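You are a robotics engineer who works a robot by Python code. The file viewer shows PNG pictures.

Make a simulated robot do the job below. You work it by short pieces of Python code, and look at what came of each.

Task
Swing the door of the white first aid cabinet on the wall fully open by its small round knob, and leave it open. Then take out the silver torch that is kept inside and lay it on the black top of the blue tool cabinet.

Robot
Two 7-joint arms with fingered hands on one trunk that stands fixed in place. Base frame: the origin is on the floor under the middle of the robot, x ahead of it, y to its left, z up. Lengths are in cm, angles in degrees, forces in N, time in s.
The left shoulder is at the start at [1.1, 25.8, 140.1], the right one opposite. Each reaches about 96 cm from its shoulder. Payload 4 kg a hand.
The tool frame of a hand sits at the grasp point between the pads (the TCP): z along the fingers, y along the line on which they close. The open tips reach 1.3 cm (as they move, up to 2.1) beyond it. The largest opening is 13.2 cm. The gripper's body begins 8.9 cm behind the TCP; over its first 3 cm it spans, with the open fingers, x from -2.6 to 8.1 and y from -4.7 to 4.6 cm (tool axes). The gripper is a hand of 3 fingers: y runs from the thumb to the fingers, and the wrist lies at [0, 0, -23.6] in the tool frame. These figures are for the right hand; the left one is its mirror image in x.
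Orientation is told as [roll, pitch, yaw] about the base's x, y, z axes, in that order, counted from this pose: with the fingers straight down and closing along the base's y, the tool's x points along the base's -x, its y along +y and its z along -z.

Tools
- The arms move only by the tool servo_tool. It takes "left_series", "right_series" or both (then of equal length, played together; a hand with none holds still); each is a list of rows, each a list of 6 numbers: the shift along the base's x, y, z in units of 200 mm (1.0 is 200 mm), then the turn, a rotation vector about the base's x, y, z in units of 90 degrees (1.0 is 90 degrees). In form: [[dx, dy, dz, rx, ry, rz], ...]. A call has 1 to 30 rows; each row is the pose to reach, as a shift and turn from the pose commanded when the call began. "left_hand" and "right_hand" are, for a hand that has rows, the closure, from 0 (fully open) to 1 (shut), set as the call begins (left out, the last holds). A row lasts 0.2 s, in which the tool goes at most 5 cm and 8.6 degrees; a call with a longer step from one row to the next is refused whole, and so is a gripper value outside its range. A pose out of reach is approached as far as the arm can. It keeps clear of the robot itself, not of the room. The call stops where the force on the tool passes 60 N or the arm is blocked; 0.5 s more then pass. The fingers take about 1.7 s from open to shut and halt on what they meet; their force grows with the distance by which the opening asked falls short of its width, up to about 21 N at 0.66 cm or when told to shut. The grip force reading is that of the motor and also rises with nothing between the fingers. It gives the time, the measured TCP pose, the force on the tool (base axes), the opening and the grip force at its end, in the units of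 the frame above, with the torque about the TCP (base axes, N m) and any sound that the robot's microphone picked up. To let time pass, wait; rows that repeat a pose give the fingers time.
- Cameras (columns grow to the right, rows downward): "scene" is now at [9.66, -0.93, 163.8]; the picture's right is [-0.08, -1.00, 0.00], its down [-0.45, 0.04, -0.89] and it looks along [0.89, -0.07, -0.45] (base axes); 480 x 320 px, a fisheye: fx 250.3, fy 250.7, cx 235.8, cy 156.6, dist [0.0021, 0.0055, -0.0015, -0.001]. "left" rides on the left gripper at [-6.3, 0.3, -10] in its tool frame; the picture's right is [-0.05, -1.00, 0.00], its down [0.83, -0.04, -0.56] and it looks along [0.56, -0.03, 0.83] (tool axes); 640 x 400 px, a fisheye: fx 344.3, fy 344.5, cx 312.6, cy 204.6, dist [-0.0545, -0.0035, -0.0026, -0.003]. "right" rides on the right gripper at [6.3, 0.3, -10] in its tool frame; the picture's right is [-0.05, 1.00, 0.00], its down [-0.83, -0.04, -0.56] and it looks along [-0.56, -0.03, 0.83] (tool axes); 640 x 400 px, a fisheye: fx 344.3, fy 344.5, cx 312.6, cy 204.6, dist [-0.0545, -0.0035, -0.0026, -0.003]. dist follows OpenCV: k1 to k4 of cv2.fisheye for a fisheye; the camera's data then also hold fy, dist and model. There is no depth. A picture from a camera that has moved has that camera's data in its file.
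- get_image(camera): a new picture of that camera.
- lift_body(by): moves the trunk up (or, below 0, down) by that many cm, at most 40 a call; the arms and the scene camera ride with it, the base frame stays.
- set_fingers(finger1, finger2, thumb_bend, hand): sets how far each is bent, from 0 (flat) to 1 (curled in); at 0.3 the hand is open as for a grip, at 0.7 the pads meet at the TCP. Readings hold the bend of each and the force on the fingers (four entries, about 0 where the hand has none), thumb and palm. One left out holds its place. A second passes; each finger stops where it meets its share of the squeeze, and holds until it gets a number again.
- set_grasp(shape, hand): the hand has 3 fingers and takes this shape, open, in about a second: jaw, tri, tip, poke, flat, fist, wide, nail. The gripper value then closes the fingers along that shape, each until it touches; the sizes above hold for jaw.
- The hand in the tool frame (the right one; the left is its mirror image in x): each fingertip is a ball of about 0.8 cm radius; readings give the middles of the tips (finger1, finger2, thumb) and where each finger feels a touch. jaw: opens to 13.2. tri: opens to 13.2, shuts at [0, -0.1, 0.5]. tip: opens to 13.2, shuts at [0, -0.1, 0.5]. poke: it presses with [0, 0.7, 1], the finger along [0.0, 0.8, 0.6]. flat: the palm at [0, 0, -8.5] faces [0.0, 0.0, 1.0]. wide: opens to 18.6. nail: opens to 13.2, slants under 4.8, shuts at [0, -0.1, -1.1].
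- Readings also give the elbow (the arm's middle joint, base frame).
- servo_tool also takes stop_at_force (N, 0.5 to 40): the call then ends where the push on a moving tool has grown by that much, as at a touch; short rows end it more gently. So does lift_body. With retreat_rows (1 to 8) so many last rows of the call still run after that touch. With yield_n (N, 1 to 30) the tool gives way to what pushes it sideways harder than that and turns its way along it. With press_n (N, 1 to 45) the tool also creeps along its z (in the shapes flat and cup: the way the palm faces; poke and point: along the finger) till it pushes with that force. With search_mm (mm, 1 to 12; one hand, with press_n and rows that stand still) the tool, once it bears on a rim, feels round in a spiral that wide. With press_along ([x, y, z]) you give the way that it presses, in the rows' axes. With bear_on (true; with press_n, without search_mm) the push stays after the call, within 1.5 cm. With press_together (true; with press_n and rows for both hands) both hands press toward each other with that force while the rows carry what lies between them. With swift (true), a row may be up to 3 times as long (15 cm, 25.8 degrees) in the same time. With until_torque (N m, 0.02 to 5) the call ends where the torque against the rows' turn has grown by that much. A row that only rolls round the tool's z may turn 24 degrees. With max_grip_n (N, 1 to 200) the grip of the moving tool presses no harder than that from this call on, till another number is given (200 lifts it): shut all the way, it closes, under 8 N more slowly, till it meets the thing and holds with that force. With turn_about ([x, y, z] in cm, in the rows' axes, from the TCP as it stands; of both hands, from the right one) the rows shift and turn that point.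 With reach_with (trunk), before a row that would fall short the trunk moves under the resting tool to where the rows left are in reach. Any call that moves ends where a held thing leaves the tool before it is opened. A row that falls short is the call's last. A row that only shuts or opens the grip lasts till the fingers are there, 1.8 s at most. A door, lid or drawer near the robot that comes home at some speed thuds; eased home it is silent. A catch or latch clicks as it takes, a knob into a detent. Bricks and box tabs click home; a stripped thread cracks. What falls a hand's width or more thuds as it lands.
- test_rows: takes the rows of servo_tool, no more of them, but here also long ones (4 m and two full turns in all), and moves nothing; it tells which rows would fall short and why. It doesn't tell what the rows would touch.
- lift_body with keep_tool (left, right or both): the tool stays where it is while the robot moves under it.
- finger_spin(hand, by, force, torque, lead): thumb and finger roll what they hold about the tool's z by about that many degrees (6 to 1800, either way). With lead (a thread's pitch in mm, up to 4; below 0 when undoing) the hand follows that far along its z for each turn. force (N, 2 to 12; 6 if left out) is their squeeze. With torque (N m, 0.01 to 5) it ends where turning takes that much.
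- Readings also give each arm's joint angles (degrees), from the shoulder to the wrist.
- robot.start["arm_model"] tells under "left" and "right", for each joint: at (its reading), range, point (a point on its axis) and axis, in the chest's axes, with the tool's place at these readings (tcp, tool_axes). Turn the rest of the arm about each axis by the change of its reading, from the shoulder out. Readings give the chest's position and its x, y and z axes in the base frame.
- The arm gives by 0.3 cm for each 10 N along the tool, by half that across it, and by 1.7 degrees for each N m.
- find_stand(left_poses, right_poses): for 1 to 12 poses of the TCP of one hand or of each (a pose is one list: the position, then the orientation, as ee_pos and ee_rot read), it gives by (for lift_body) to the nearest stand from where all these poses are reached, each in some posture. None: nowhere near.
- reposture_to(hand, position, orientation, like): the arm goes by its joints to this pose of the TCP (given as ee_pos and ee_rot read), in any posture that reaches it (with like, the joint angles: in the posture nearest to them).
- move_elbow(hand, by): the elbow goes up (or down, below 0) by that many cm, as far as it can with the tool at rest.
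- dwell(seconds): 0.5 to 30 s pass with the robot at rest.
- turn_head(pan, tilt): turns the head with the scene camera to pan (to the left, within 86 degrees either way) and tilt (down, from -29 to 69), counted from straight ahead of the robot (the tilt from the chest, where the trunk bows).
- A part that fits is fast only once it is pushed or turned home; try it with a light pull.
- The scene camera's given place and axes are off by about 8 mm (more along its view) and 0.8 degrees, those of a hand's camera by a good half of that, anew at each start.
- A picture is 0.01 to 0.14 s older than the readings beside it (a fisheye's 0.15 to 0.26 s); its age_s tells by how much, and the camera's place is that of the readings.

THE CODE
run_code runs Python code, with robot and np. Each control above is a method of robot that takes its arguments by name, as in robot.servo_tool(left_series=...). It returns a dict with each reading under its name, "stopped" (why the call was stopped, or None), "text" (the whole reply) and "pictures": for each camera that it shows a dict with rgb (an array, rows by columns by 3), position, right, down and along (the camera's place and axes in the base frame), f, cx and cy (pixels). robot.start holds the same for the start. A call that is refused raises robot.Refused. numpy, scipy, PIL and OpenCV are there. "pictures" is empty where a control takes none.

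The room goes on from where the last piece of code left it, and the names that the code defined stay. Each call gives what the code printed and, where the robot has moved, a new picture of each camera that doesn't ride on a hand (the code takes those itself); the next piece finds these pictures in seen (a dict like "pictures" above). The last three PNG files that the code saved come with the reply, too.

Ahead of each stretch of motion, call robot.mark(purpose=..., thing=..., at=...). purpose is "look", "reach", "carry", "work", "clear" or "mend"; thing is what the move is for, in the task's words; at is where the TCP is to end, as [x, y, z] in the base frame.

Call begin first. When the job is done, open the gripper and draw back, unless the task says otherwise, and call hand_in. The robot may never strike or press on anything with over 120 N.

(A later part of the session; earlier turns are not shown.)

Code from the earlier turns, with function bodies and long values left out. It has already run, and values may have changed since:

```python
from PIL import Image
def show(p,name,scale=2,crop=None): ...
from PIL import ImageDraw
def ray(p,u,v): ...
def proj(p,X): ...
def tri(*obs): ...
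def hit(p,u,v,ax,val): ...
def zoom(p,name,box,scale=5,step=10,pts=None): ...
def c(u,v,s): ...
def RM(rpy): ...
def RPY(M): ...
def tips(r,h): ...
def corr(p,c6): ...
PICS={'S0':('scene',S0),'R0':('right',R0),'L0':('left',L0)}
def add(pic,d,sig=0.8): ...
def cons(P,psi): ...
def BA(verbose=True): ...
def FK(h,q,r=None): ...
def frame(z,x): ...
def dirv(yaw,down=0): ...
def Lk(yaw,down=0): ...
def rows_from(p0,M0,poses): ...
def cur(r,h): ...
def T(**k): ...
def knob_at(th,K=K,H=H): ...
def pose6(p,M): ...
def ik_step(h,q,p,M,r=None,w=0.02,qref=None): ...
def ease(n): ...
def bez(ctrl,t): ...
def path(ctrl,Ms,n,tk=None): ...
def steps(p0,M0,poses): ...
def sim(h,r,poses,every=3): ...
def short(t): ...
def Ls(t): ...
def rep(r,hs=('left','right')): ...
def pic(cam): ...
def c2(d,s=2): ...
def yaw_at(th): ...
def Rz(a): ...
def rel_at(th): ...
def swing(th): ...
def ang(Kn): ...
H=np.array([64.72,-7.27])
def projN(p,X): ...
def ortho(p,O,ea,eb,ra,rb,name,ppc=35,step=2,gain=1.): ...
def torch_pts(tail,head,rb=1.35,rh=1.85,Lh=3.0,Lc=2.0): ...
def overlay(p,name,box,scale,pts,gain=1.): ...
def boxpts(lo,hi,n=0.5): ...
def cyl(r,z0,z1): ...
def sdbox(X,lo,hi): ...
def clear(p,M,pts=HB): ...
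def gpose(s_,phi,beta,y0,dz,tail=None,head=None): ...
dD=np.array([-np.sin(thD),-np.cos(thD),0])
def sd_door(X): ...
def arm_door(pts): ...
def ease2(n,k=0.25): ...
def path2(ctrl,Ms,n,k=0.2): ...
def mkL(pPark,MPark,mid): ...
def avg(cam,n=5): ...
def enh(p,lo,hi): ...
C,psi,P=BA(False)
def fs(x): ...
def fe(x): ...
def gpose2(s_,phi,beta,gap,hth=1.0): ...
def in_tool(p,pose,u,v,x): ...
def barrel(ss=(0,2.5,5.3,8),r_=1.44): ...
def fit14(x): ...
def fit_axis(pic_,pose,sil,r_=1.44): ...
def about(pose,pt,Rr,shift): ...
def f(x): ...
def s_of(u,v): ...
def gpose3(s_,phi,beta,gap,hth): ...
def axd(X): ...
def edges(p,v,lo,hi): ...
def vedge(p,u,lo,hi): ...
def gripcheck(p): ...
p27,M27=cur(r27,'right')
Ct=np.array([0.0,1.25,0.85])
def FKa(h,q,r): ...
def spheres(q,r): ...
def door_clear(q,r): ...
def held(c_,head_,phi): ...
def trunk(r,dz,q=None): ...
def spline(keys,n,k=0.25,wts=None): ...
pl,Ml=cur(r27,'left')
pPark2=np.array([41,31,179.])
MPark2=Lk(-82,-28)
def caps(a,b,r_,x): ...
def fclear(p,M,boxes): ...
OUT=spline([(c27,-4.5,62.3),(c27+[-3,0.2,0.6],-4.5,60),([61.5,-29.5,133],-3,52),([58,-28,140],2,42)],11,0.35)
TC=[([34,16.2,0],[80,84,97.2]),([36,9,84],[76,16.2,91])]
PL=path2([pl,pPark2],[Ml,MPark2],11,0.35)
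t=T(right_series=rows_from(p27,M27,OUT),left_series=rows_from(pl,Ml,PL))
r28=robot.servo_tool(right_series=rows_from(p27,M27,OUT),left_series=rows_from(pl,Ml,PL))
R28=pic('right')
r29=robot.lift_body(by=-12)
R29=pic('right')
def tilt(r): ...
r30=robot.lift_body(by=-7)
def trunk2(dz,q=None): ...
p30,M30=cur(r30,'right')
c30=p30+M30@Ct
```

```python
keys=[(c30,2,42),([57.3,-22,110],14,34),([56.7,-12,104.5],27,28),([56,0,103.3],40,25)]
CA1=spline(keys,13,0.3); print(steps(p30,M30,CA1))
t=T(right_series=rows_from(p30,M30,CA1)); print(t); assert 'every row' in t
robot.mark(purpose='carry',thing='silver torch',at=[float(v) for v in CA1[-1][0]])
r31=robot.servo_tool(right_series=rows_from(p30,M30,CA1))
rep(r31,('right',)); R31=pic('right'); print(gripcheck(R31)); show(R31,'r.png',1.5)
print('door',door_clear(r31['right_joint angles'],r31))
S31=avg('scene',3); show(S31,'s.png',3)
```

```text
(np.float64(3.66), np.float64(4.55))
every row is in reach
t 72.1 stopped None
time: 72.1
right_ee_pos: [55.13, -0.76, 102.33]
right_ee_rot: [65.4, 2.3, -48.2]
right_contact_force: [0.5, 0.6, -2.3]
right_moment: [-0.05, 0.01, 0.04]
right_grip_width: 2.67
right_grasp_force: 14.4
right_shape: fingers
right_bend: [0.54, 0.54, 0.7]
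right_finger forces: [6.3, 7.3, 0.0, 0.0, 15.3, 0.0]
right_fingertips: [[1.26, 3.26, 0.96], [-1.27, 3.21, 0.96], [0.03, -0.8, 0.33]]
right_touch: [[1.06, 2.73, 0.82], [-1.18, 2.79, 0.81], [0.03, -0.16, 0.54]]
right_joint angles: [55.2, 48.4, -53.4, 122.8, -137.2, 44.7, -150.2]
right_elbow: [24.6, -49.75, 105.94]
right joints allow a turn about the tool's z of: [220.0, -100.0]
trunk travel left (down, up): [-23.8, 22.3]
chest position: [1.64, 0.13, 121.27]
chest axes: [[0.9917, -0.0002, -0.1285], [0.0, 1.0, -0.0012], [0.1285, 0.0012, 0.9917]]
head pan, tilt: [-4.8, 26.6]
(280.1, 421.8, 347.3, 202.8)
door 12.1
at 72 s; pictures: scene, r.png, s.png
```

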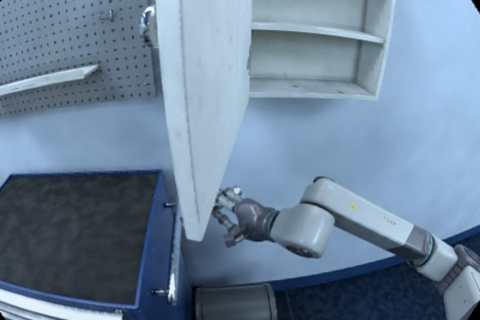

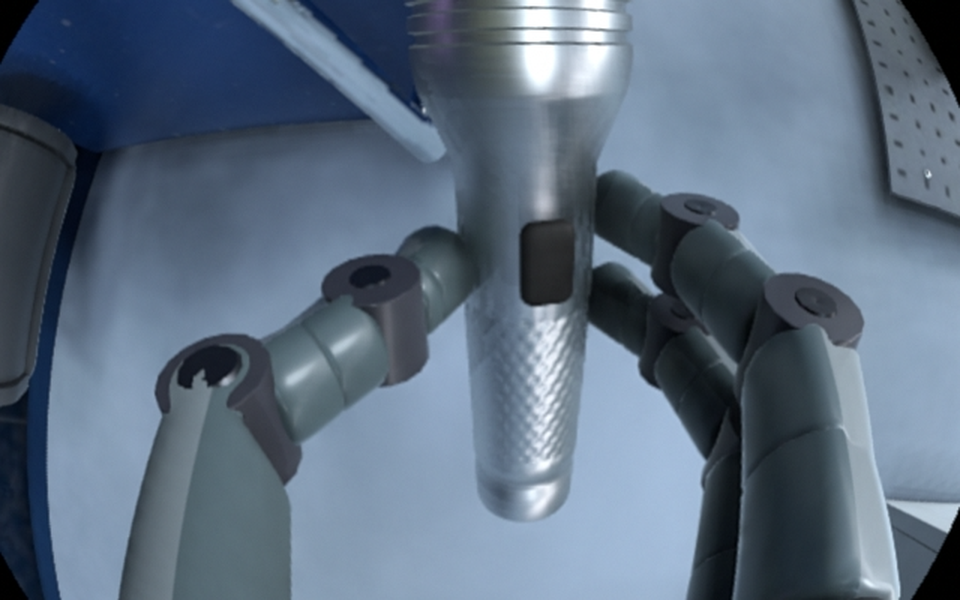

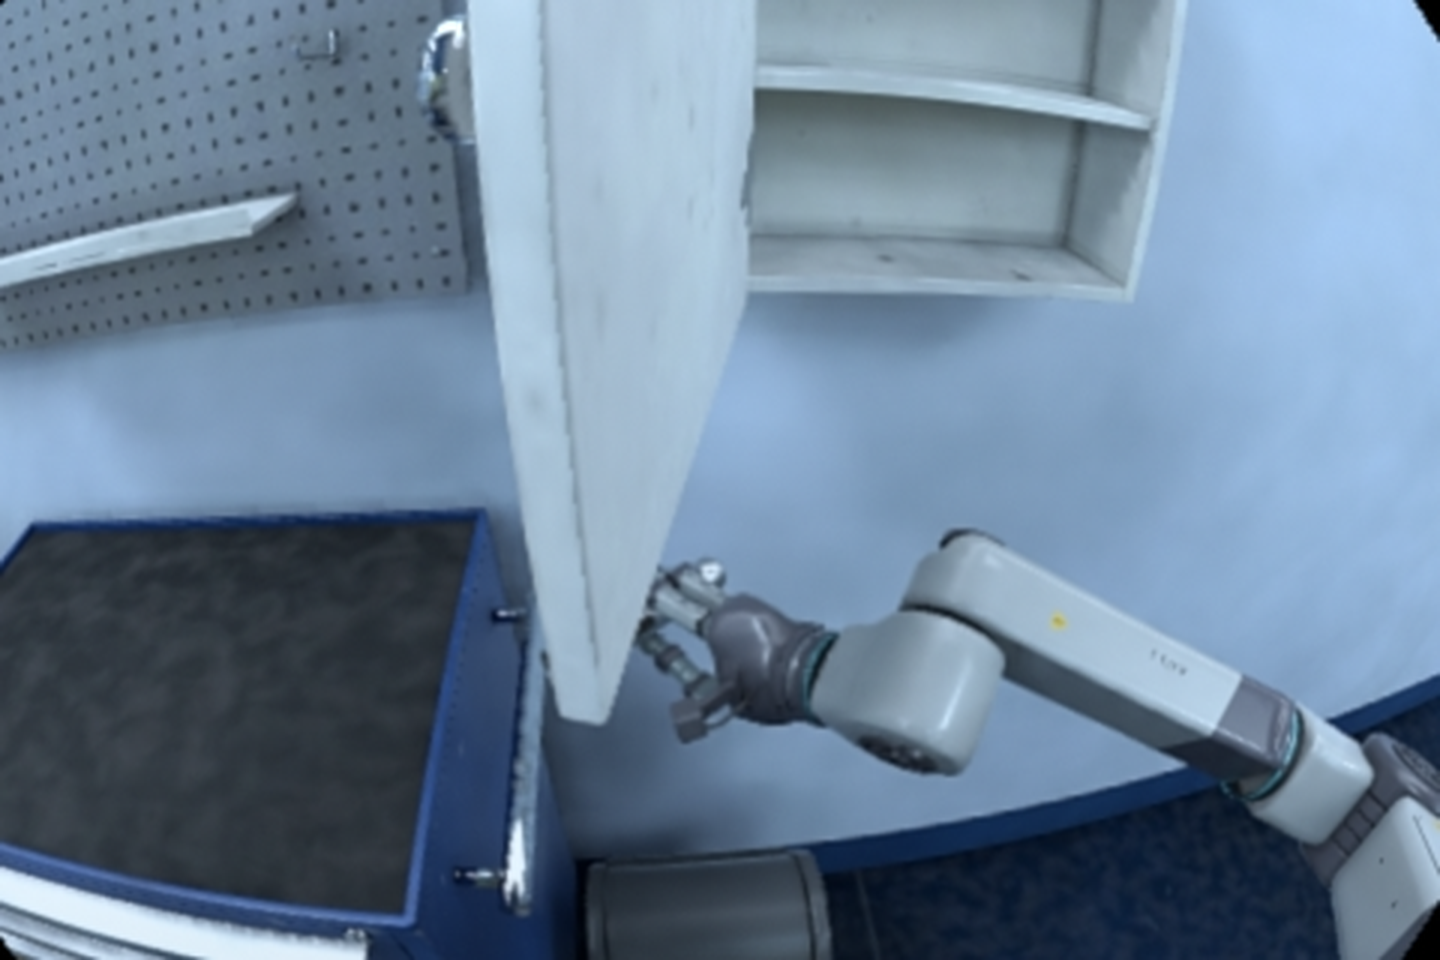

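```python
PICS['S31']=('scene',S31)
add('S31',c2({'tcBR':(484,509),'tcBL':(32,522),'tcFR':(413,926),'obr':(1133,301),'spot':(1021,276),'spot2':(886,259)},3),0.8)
C2,psi,P2=BA(False); print({k:P2[k].round(1) for k in('tcBR','tcFR','tcBL','tcFL')},C2['scene'].round(2))
Sc=corr(S31,C2['scene']); print('door tip',hit(Sc,*c(560,719,3),2,125.25),hit(Sc,*c(604,725,3),2,125.25),'model',np.r_[H,125.25]+35.6*dD)
im=Image.fromarray(S31['rgb']).resize((1440,960),Image.BICUBIC); dr=ImageDraw.Draw(im)
for X,rad in spheres(r31['right_joint angles'],r31):
    u,v=(proj(Sc,X)+.5)*3; rp=3*250*np.arcsin(min(1,rad/np.linalg.norm(X-Sc['position']))); dr.ellipse([u-rp,v-rp,u+rp,v+rp],outline='red')
im.save('s.png')
p31,M31=cur(r31,'right'); c31=p31+M31@Ct; q31=np.array(r31['right_joint angles'])
keys=[(c31,41,25),([54.5,15,103],50,25),([53,24,102.3],52,32),([52,26.5,100.6],50,47)]
CA2=spline(keys,14,0.3); pl_=held([52,26.7,98.9],50,57)
for seed in(q31,q31+[-3,-8,8,0,-8,7,-3],q31+[-5,-16,15,0,-15,14,-6]):
    q,_,_=ik_step('right',seed,p31,M31,r31,w=0.05); rr=dict(r31); rr['right_joint angles']=list(q)
    print('start elbow',FK('right',q,r31)[2][3].round(0))
    o2=sim('right',rr,CA2+[pl_],7); print([door_clear(x[0],r31) for x in o2])
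```

```text
{'tcBR': array([79.9, 16.3, 96.7]), 'tcFR': array([34. , 16.2, 96.7]), 'tcBL': array([80.1, 84.2, 96.7]), 'tcFL': array([34. , 84.4, 96.8])} [ 0.5  -0.34 -1.65 -0.37  0.55  0.42]
door tip [ 30.11   2.06 125.25] [ 29.81   0.64 125.25] model [ 30.33304058   1.94395801 125.25      ]
start elbow [ 25. -49. 106.]
0 [ 55.  -0. 102.] q [  57.   48.  -55.  121. -135.   43. -152.] elb [ 25. -49. 106.] wr [ 40. -15. 112.] 0.0 0.0
7 [ 53.  17. 102.] q [  69.   24.  -69.  107. -140.   46. -147.] elb [ 34. -37. 107.] wr [ 41.  -0. 112.] 0.0 0.0
14 [51. 26. 99.] q [  88.   -1.  -80.   78. -115.   67. -150.] elb [ 39. -22. 116.] wr [ 44.  15. 119.] 0.0 0.0
[11.9, 11.1, 10.0, 8.7, 7.6, 6.6, 5.9, 5.5, 5.2, 4.7, 3.9, 3.0, 2.3, 1.8, 1.9]
start elbow [ 24. -48. 103.]
0 [ 55.  -0. 102.] q [  51.   46.  -49.  121. -135.   46. -157.] elb [ 24. -48. 104.] wr [ 40. -15. 112.] 0.0 0.0
7 [ 53.  17. 102.] q [  66.   23.  -66.  107. -140.   48. -150.] elb [ 34. -36. 105.] wr [ 41.  -0. 112.] 0.0 0.0
14 [51. 26. 99.] q [  86.   -1.  -78.   79. -116.   69. -151.] elb [ 39. -22. 115.] wr [ 44.  15. 119.] 0.0 0.0
[11.9, 11.3, 10.2, 8.8, 7.7, 6.9, 6.2, 5.8, 5.5, 5.1, 4.4, 3.5, 2.8, 2.3, 2.3]
start elbow [ 23. -47. 101.]
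0 [ 55.  -0. 102.] q [  45.   43.  -43.  121. -135.   49. -162.] elb [ 23. -47. 101.] wr [ 40. -15. 112.] 0.0 0.0
7 [ 53.  17. 102.] q [  63.   22.  -63.  108. -141.   49. -153.] elb [ 33. -36. 104.] wr [ 41.  -0. 112.] 0.0 0.0
14 [51. 26. 99.] q [  85.   -1.  -77.   79. -118.   70. -151.] elb [ 39. -22. 114.] wr [ 44.  15. 119.] 0.0 0.0
[11.9, 11.3, 10.3, 9.0, 7.9, 7.1, 6.6, 6.0, 5.7, 5.4, 4.8, 4.0, 3.3, 2.8, 2.7]
at 72 s; pictures: s.png
```

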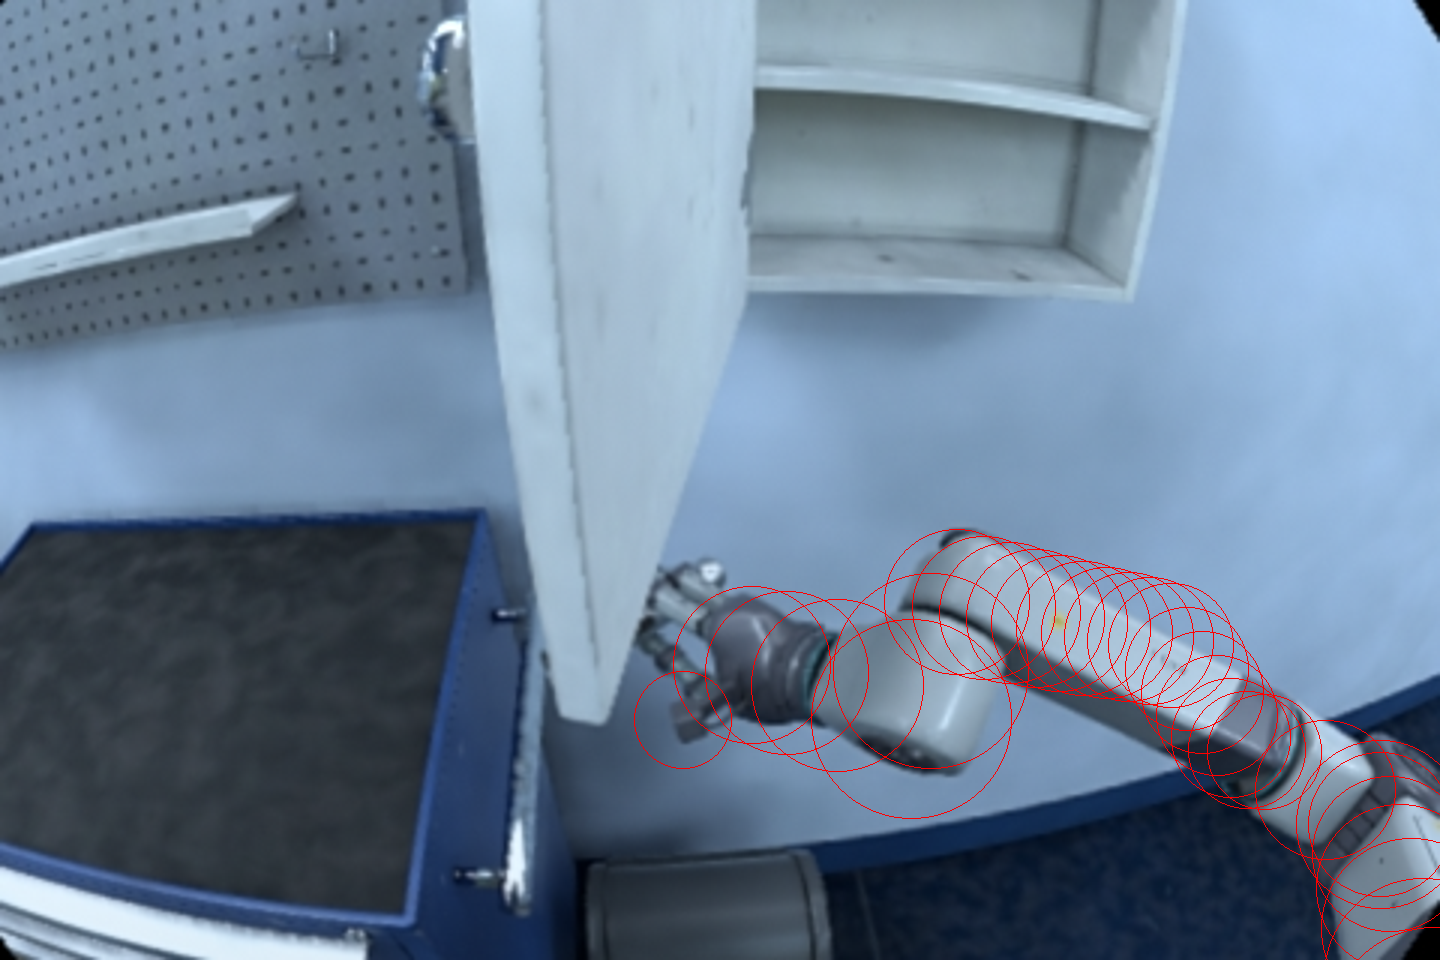

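```python
keys=[(c31,41,25),([54.5,15,102.8],50,25),([53,24,102.0],52,31),([52,27,100.6],50,43)]
CA2=spline(keys,13,0.3); print(steps(p31,M31,CA2),[fclear(*x,TC) for x in CA2])
o2=sim('right',r31,CA2,12); print([door_clear(x[0],r31) for x in o2])
t=T(right_series=rows_from(p31,M31,CA2+[held([52,27.2,98.3],50,57)])); print(t); assert 'every row' in t
robot.mark(purpose='carry',thing='silver torch',at=[float(v) for v in CA2[-1][0]])
r32=robot.servo_tool(right_series=rows_from(p31,M31,CA2))
rep(r32,('right',)); R32=pic('right'); print(gripcheck(R32)); show(R32,'r.png',1.5)
print('door',door_clear(r32['right_joint angles'],r32))
S32=avg('scene',3); show(S32,'s.png',3)
```

```text
(np.float64(3.09), np.float64(4.75)) [9.8, 8.5, 6.8, 4.9, 3.8, 3.5, 3.0, 2.1, 1.6, 1.6, 1.7, 1.4, 1.2]
0 [ 55.   0. 102.] q [  57.   48.  -55.  121. -135.   44. -152.] elb [ 25. -49. 106.] wr [ 40. -15. 112.] 0.0 0.0
12 [ 51.  26. 100.] q [  83.    5.  -78.   90. -128.   59. -143.] elb [ 39. -25. 113.] wr [ 41.  12. 116.] 0.0 0.0
[11.9, 11.0, 9.8, 8.5, 7.5, 6.5, 6.0, 5.7, 5.5, 5.0, 4.1, 3.3, 2.8]
every row is in reach
t 75.4 stopped None
time: 75.4
right_ee_pos: [51.16, 25.85, 100.29]
right_ee_rot: [46.7, 2.8, -38.7]
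right_contact_force: [-0.1, 0.6, -2.4]
right_moment: [-0.04, 0.03, -0.01]
right_grip_width: 2.67
right_grasp_force: 14.4
right_shape: fingers
right_bend: [0.54, 0.54, 0.7]
right_finger forces: [6.3, 7.2, 0.0, 0.0, 14.9, 0.0]
right_fingertips: [[1.26, 3.26, 0.96], [-1.27, 3.21, 0.96], [0.03, -0.8, 0.33]]
right_touch: [[1.16, 2.65, 0.89], [-1.21, 2.73, 0.81], [-0.01, -0.13, 0.51]]
right_joint angles: [74.2, 3.2, -68.8, 91.2, -134.5, 66.1, -149.5]
right_elbow: [36.97, -24.89, 108.08]
right joints allow a turn about the tool's z of: [140.0, -50.0]
trunk travel left (down, up): [-23.8, 22.3]
chest position: [1.74, 0.33, 121.03]
chest axes: [[0.9912, -0.0003, -0.1325], [0.0, 1.0, -0.0024], [0.1325, 0.0024, 0.9912]]
head pan, tilt: [-4.8, 26.6]
(273.2, 420.7, 349.0, 202.2)
door 4.8
at 75 s; pictures: scene, r.png, s.png
```

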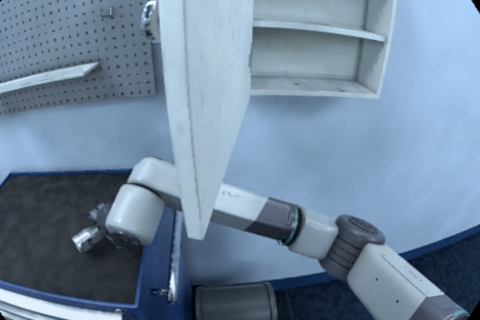

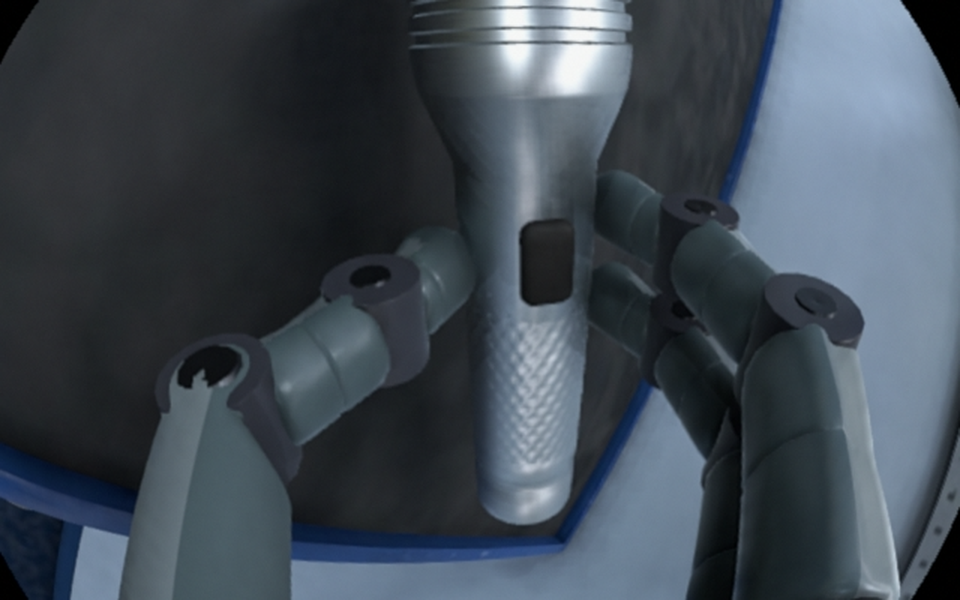

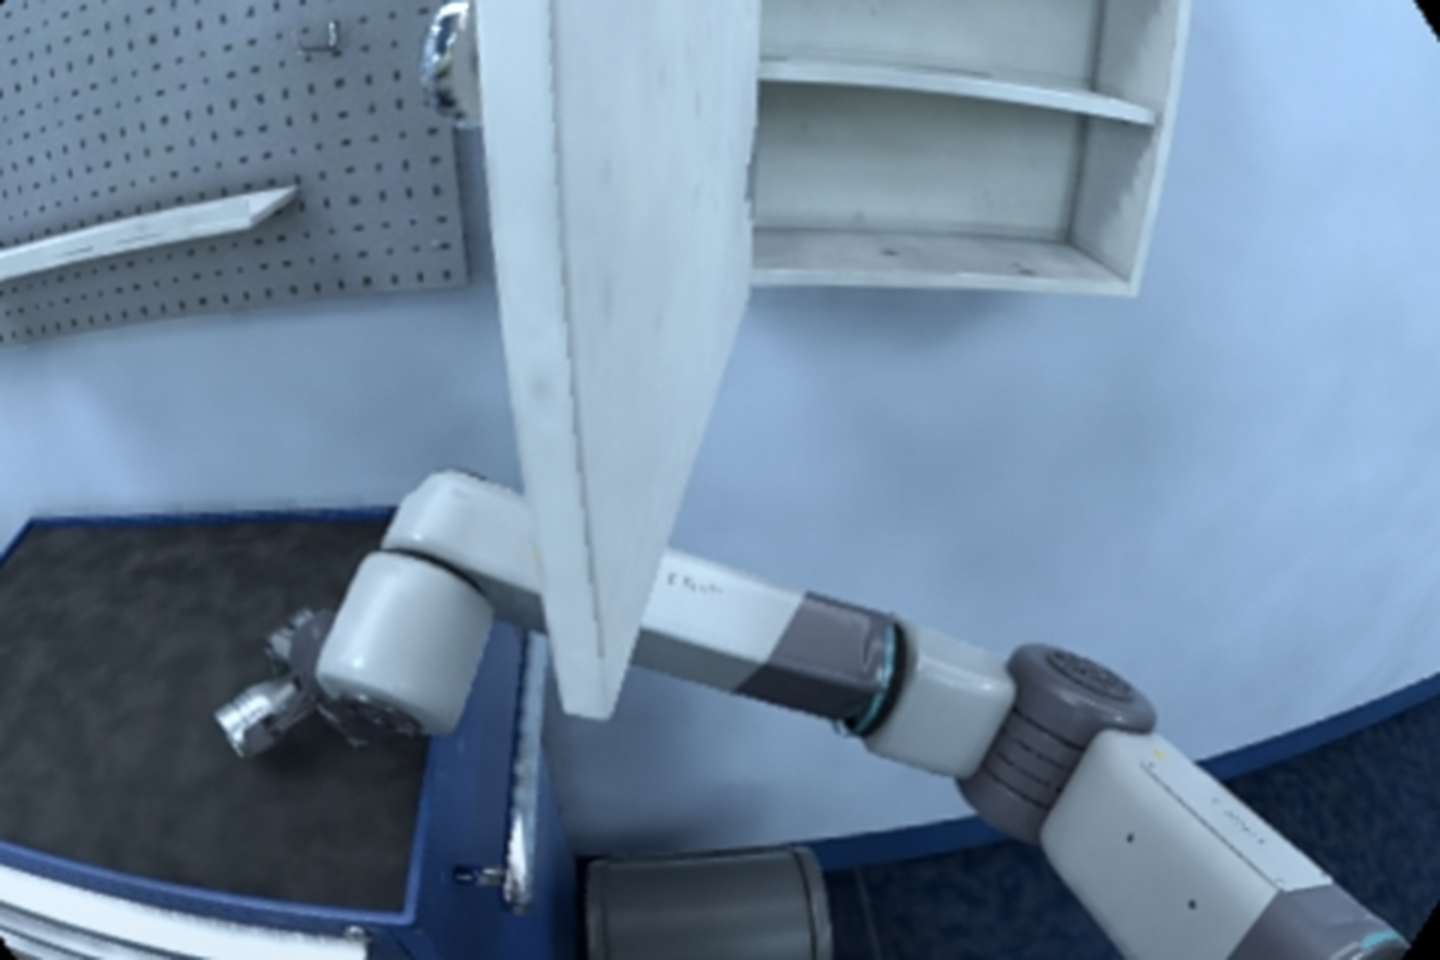

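```python
p32,M32=cur(r32,'right'); c32=p32+M32@Ct; cam=corr(R32,C['right2'])
for uv in((0,443),(125,490),(350,531),(470,538)): print('mat edge',hit(cam,*c(*uv,1.5),1,17.1))
print('rim outer',hit(cam,*c(0,497,1.5),1,16.25),hit(cam,*c(350,561,1.5),1,16.25))
keys=[(c32,51,43.3),([52,28,99.7],51,52),([52,28.6,98.9],51,60)]
DN=spline(keys,7,0.3)+[held([52,28.6,z],51,60) for z in np.arange(98.55,96.0,-0.35)]
o2=sim('right',r32,DN,20); print([door_clear(x[0],r32) for x in o2],steps(p32,M32,DN))
t=T(right_series=rows_from(p32,M32,DN)); print(t); assert 'every row' in t
robot.mark(purpose='carry',thing='silver torch',at=[float(v) for v in held([52,28.6,97.4],51,60)[0]])
r33=robot.servo_tool(right_series=rows_from(p32,M32,DN),stop_at_force=2.5)
rep(r33,('right',)); p33,M33=cur(r33,'right'); print('torch centre',p33+M33@Ct,tips(r33,'right'))
R33=pic('right'); print(gripcheck(R33)); show(R33,'r.png',2)
print('door',door_clear(r33['right_joint angles'],r33))
```

```text
mat edge [44.19 17.1  96.88]
mat edge [47.78 17.1  96.96]
mat edge [56.1  17.1  96.95]
mat edge [64.38 17.1  96.96]
rim outer [44.26 16.25 97.74] [56.06 16.25 97.6 ]
0 [ 51.  26. 100.] q [  76.    3.  -71.   89. -131.   65. -150.] elb [ 38. -24. 109.] wr [ 41.  12. 117.] 0.0 0.0
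14 [51. 27. 96.] q [  93.   -5.  -88.   72. -106.   62. -151.] elb [ 39. -19. 118.] wr [ 44.  18. 117.] 0.0 0.0
[4.6, 4.1, 3.6, 3.2, 2.9, 2.7, 2.5, 2.5, 2.5, 2.5, 2.5, 2.5, 2.6, 2.6, 2.7] (np.float64(0.4), np.float64(3.07))
every row is in reach
t 78.2 stopped stopped in row 12 (right hand): the force on the tool changed by as much as was asked; the commanded pose now lies on the row's line, as far along as the tool got
time: 78.2
right_ee_pos: [51.01, 27.34, 98.27]
right_ee_rot: [29.9, 2.9, -39.2]
right_contact_force: [-0.4, -0.2, -1.0]
right_moment: [-0.03, 0.01, 0.02]
right_grip_width: 2.62
right_grasp_force: 14.8
right_shape: fingers
right_bend: [0.54, 0.54, 0.7]
right_finger forces: [7.1, 8.1, 0.0, 0.0, 15.4, 0.1]
right_fingertips: [[1.22, 3.29, 0.97], [-1.21, 3.27, 0.95], [0.0, -0.67, 0.42]]
right_touch: [[1.07, 2.72, 0.9], [-1.19, 2.83, 0.76], [0.03, -0.18, 0.48]]
right_joint angles: [78.1, -7.0, -68.4, 74.2, -125.1, 77.5, -156.6]
right_elbow: [37.07, -18.87, 110.89]
right joints allow a turn about the tool's z of: [170.0, -20.0]
trunk travel left (down, up): [-23.9, 22.3]
chest position: [1.83, 0.3, 121.12]
chest axes: [[0.9913, -0.0004, -0.1314], [0.0, 1.0, -0.0028], [0.1314, 0.0028, 0.9913]]
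head pan, tilt: [-4.8, 26.6]
stopped in row 12 (right hand): the force on the tool changed by as much as was asked; the commanded pose now lies on the row's line, as far along as the tool got
torch centre [51.95822035 28.51173873 98.15639311] [[52.20532168 30.66945794 99.1298348 ]
 [54.06905481 29.11419604 99.0142527 ]
 [50.74785938 27.07446431 97.57281058]]
(275.8, 426.0, 345.3, 204.1)
door 5.3
at 78 s; pictures: scene, r.png
```

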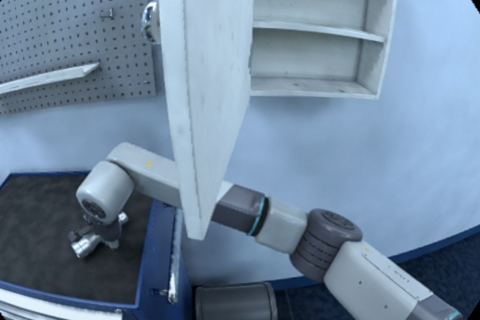

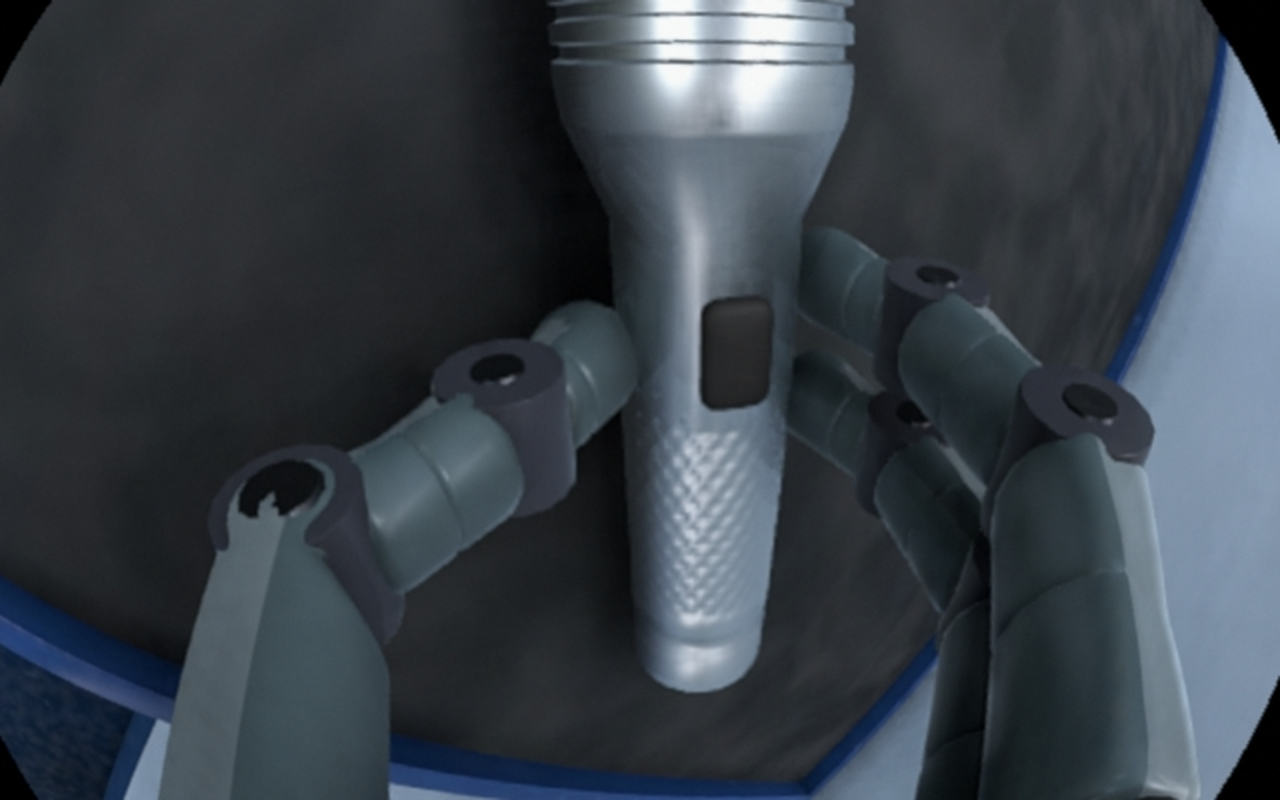

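```python
robot.mark(purpose='carry',thing='silver torch',at=[float(v) for v in p33+[0,0,-.25]])
r34=robot.servo_tool(right_series=[[0,0,-0.15/20,0,0,0],[0,0,-0.28/20,0,0,0]])
print(r34['right_ee_pos'],r34['right_contact_force'],r34['stopped'],gripcheck(pic('right')))
assert r34['right_contact_force'][2]>-1.2
robot.mark(purpose='clear',thing='silver torch',at=[float(v) for v in r34['right_ee_pos']])
r35=robot.set_fingers(hand='right',finger1=0.4,finger2=0.4,thumb_bend=0.675)
rep(r35,('right',)); print(tips(r35,'right'))
R35=pic('right'); show(R35,'r.png',2)
```

```text
[51.0, 27.3, 98.07] [-0.1, 0.0, 1.8] None (275.9, 427.1, 343.9, 204.9)
t 80.1 stopped None
time: 80.1
right_ee_pos: [51.08, 27.35, 98.08]
right_ee_rot: [30.0, 2.8, -39.3]
right_contact_force: [-0.7, 0.2, 0.8]
right_mean force: [0.05, -0.14, 1.43]
right_moment: [0.01, 0.0, 0.01]
right_grip_width: 5.25
right_grasp_force: 1.0
right_shape: fingers
right_bend: [0.4, 0.4, 0.7]
right_finger forces: [0.1, 0.1, 0.0, 0.0, 1.4, 0.0]
right_fingertips: [[1.15, 5.68, 0.83], [-1.2, 5.7, 0.64], [0.0, -0.96, 0.64]]
right_touch: [-, -, [-0.43, -1.19, 1.59]]
right_joint angles: [78.0, -7.0, -68.6, 74.0, -125.2, 77.2, -156.7]
right_elbow: [37.07, -18.81, 110.96]
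trunk travel left (down, up): [-23.9, 22.3]
chest position: [1.78, 0.27, 121.13]
chest axes: [[0.9914, -0.0003, -0.131], [0.0, 1.0, -0.0026], [0.131, 0.0026, 0.9914]]
head pan, tilt: [-4.8, 26.6]
[[ 53.64980054  32.13956991 100.25484373]
 [ 55.42355139  30.58738984 100.31438322]
 [ 50.71700204  26.98627061  97.0469785 ]]
at 80 s; pictures: scene, r.png
```

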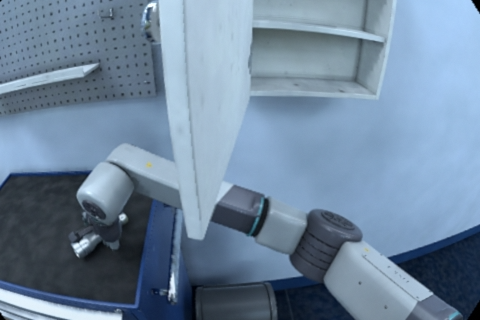

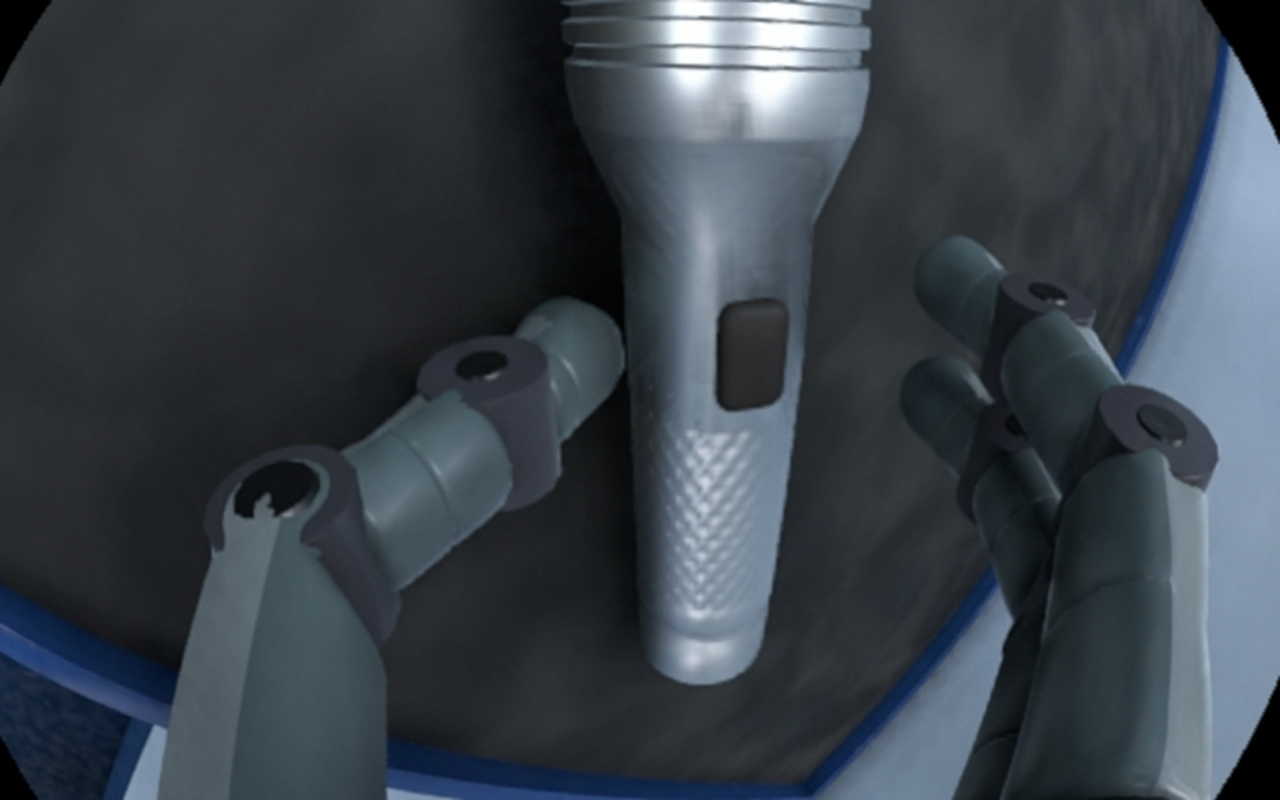

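```python
p35,M35=cur(r35,'right'); c35=p35+M35@Ct; cT=p35+M35@np.array([0,1.5,0.85]); aW=M35[:,0]; hb=-dirv(51)
keys=[(c35,51,60),(c35+hb*0.9+[0,0,0.9],51,56),(c35+hb*2.2+[0,0,3.2],51,42),([52.5,21,103],51,28),([54,12,103.5],47,25),([55,3,104],41,25)]
RT=spline(keys,15,0.3)
def tclear(p,M):
    Xs=[]
    for x in(-1.2,1.2): Xs+=caps((5.7,0.7),(6.4,-2),.9,x)
    Xs+=caps((-4.2,-4.3),(-2.25,-1.6),1.0,0)+caps((-2.25,-1.6),(-1.2,.5),.85,0)
    out=[]
    for X,r_ in Xs:
        d=p+M@np.array(X)-cT; s_=np.clip(d@aW,-8,7.6); out.append(np.linalg.norm(d-s_*aW)-r_-np.interp(s_,[2,4.3],[1.48,2.15]))
    return round(min(out),1)
print([tclear(*x) for x in RT],[fclear(*x,TC) for x in RT],steps(p35,M35,RT))
o2=sim('right',r35,RT,20); print([door_clear(x[0],r35) for x in o2])
t=T(right_series=rows_from(p35,M35,RT)); print(t)
assert 'every row' in t and min(door_clear(x[0],r35) for x in o2)>2.5 and min(tclear(*x) for x in RT)>0
robot.mark(purpose='clear',thing='silver torch',at=[float(v) for v in RT[-1][0]])
r36=robot.servo_tool(right_series=rows_from(p35,M35,RT))
print(r36['stopped'],r36['right_ee_pos'],r36['right_elbow'],door_clear(r36['right_joint angles'],r36))
p36,M36=cur(r36,'right')
RT2=spline([(p36+M36@Ct,41,25),([55,-5,106],32,26),([55,-15,108],20,28)],9,0.35)
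t=T(right_series=rows_from(p36,M36,RT2)); print(t); assert 'every row' in t and r36['stopped'] is None
robot.mark(purpose='clear',thing='silver torch',at=[float(v) for v in RT2[-1][0]])
r37=robot.servo_tool(right_series=rows_from(p36,M36,RT2),right_hand=0.0)
rep(r37)
S37=avg('scene',4); show(S37,'s.png',3); L37=pic('left'); show(L37,'l.png',1.5)
```

```text
[np.float64(0.7), np.float64(1.1), np.float64(1.6), np.float64(2.1), np.float64(2.9), np.float64(4.2), np.float64(5.6), np.float64(7.2), np.float64(9.1), np.float64(11.4), np.float64(13.7), np.float64(15.7), np.float64(17.4), np.float64(18.5), np.float64(19.2)] [-1.1, -0.4, 0.5, 1.6, 2.2, 2.2, 2.4, 3.0, 3.8, 4.2, 4.6, 5.8, 7.0, 8.0, 8.5] (np.float64(2.91), np.float64(6.91))
0 [51. 27. 98.] q [  79.   -5.  -70.   76. -124.   75. -156.] elb [ 38. -19. 111.] wr [ 44.  17. 119.] 0.0 0.0
14 [ 54.   2. 103.] q [  78.   49.  -75.  123. -141.   42. -133.] elb [ 29. -49. 114.] wr [ 39. -13. 113.] 0.0 0.0
[4.9, 4.1, 3.5, 3.1, 3.2, 3.6, 3.9, 4.1, 4.2, 4.6, 5.5, 6.7, 7.8, 8.6, 9.1]
every row is in reach
None [53.87, 2.11, 103.04] [27.29, -48.49, 107.74] 9.7
every row is in reach
t 85.6 stopped None
time: 85.6
left_ee_pos: [40.66, 30.77, 160.15]
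left_ee_rot: [118.0, 0.0, -172.1]
left_contact_force: [0.0, -0.6, 0.3]
left_moment: [-0.04, -0.01, 0.03]
left_grip_width: 13.13
left_grasp_force: 0.0
left_shape: jaw
left_bend: [0.3, 0.3, 0.27]
left_finger forces: [0.1, 0.0, 0.1, 0.0, 0.1, 0.0]
left_fingertips: [[-1.14, 7.47, 0.55], [1.19, 7.44, 0.5], [-0.03, -7.48, 0.52]]
left_joint angles: [145.8, 85.0, -88.5, 99.4, -164.3, -50.1, -49.6]
left_elbow: [9.5, 59.3, 125.56]
right_ee_pos: [53.79, -15.39, 107.35]
right_ee_rot: [62.1, 2.3, -68.3]
right_contact_force: [0.2, 0.8, -0.6]
right_moment: [0.01, -0.02, 0.0]
right_grip_width: 13.15
right_grasp_force: 0.1
right_shape: jaw
right_bend: [0.29, 0.3, 0.3]
right_finger forces: [0.1, 0.0, 0.1, 0.0, 0.0, 0.0]
right_fingertips: [[1.27, 7.46, 0.54], [-1.11, 7.39, 0.46], [-0.07, -7.48, 0.45]]
right_joint angles: [61.9, 70.5, -48.9, 135.7, -134.4, 54.8, -130.3]
right_elbow: [17.38, -56.97, 114.46]
right joints allow a turn about the tool's z of: [330.0, -50.0]
trunk travel left (down, up): [-23.9, 22.3]
chest position: [1.59, 0.05, 121.11]
chest axes: [[0.9915, 0.0, -0.13], [0.0, 1.0, -0.0006], [0.13, 0.0006, 0.9915]]
head pan, tilt: [-4.8, 26.6]
at 86 s; pictures: scene, s.png, l.png
```

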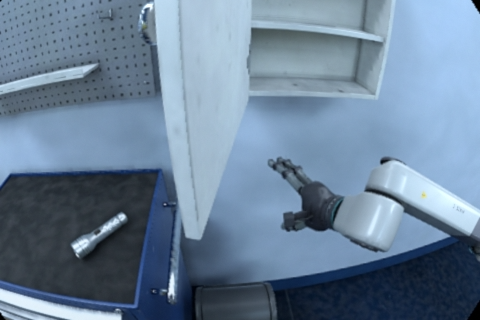

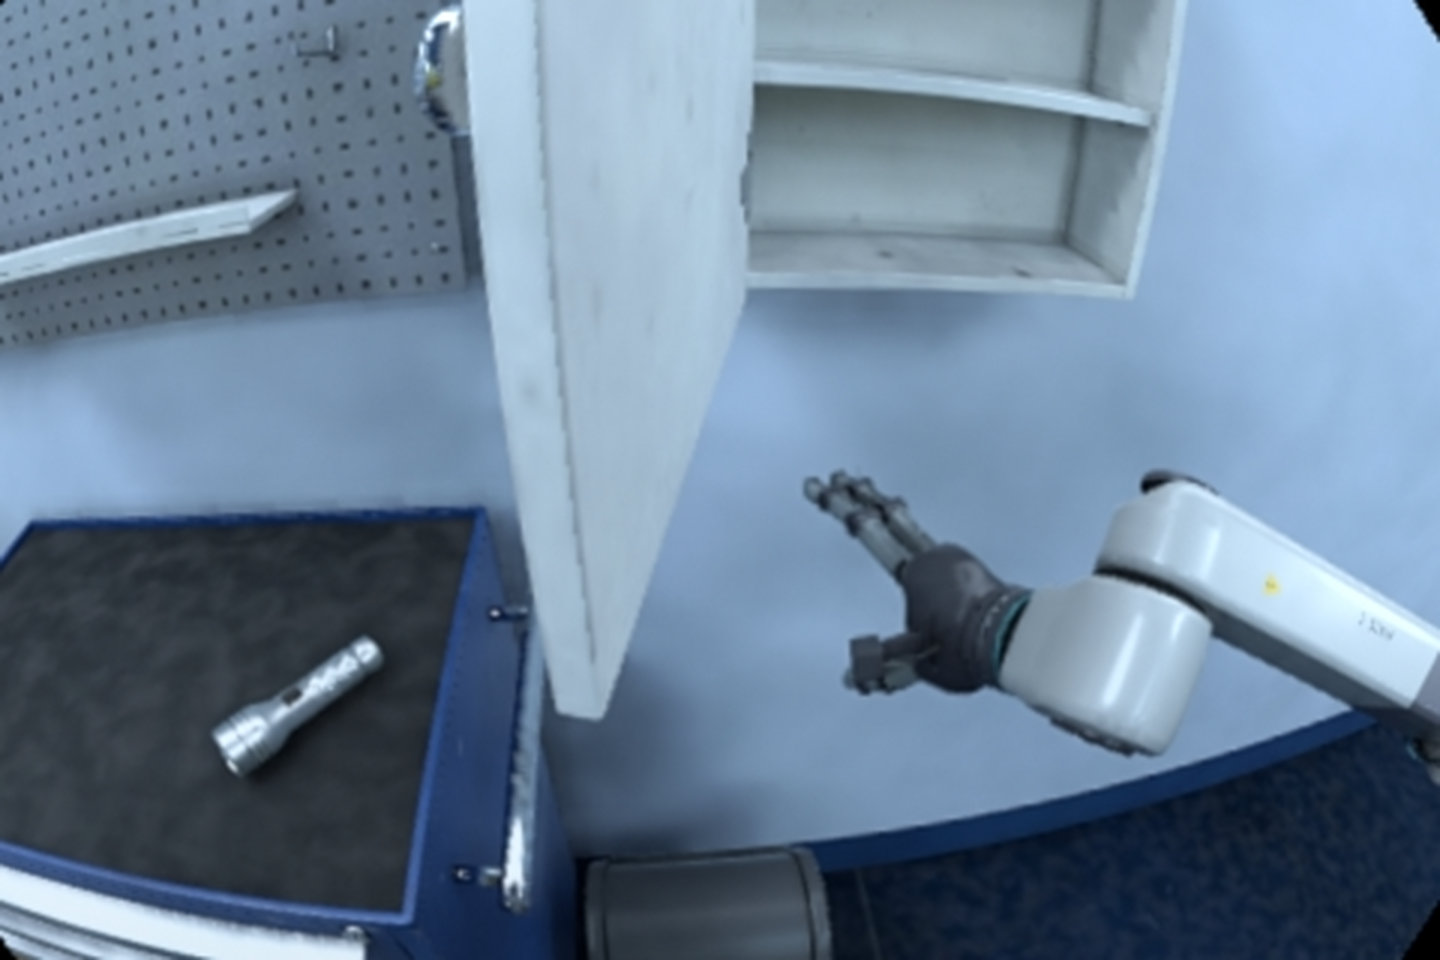

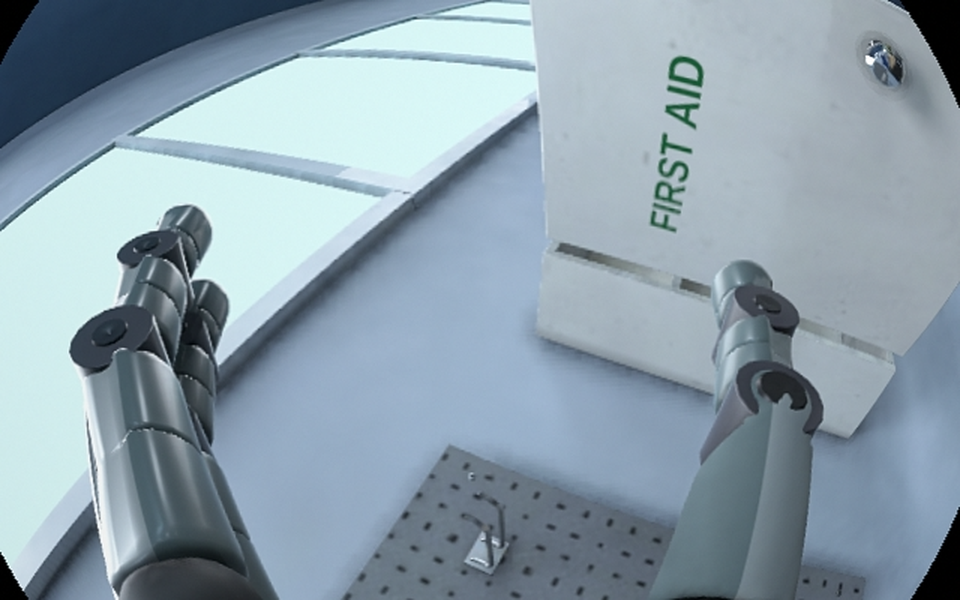

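```python
Sc=corr(S37,C2['scene']); tip=hit(Sc,*c(556,713,3),2,125.25); d=tip[:2]-H
print('door angle',np.degrees(np.arctan2(-d[0],-d[1])).round(1))
print('torch tail',hit(Sc,*c(373,648,3),2,97.5),'head',hit(Sc,*c(226,755,3),2,98.3),'button',hit(Sc,*c(291,694,3),2,99.4),'released at',cT.round(1))
```

```text
door angle 105.1
torch tail [58.73 23.57 97.5 ] head [45.96 33.72 98.3 ] button [51.74 28.83 99.4 ] released at [52.2 28.7 98.1]
at 86 s; pictures: none, as the robot has not moved
```

Request:
hand_in()

```text
Handed in.
```

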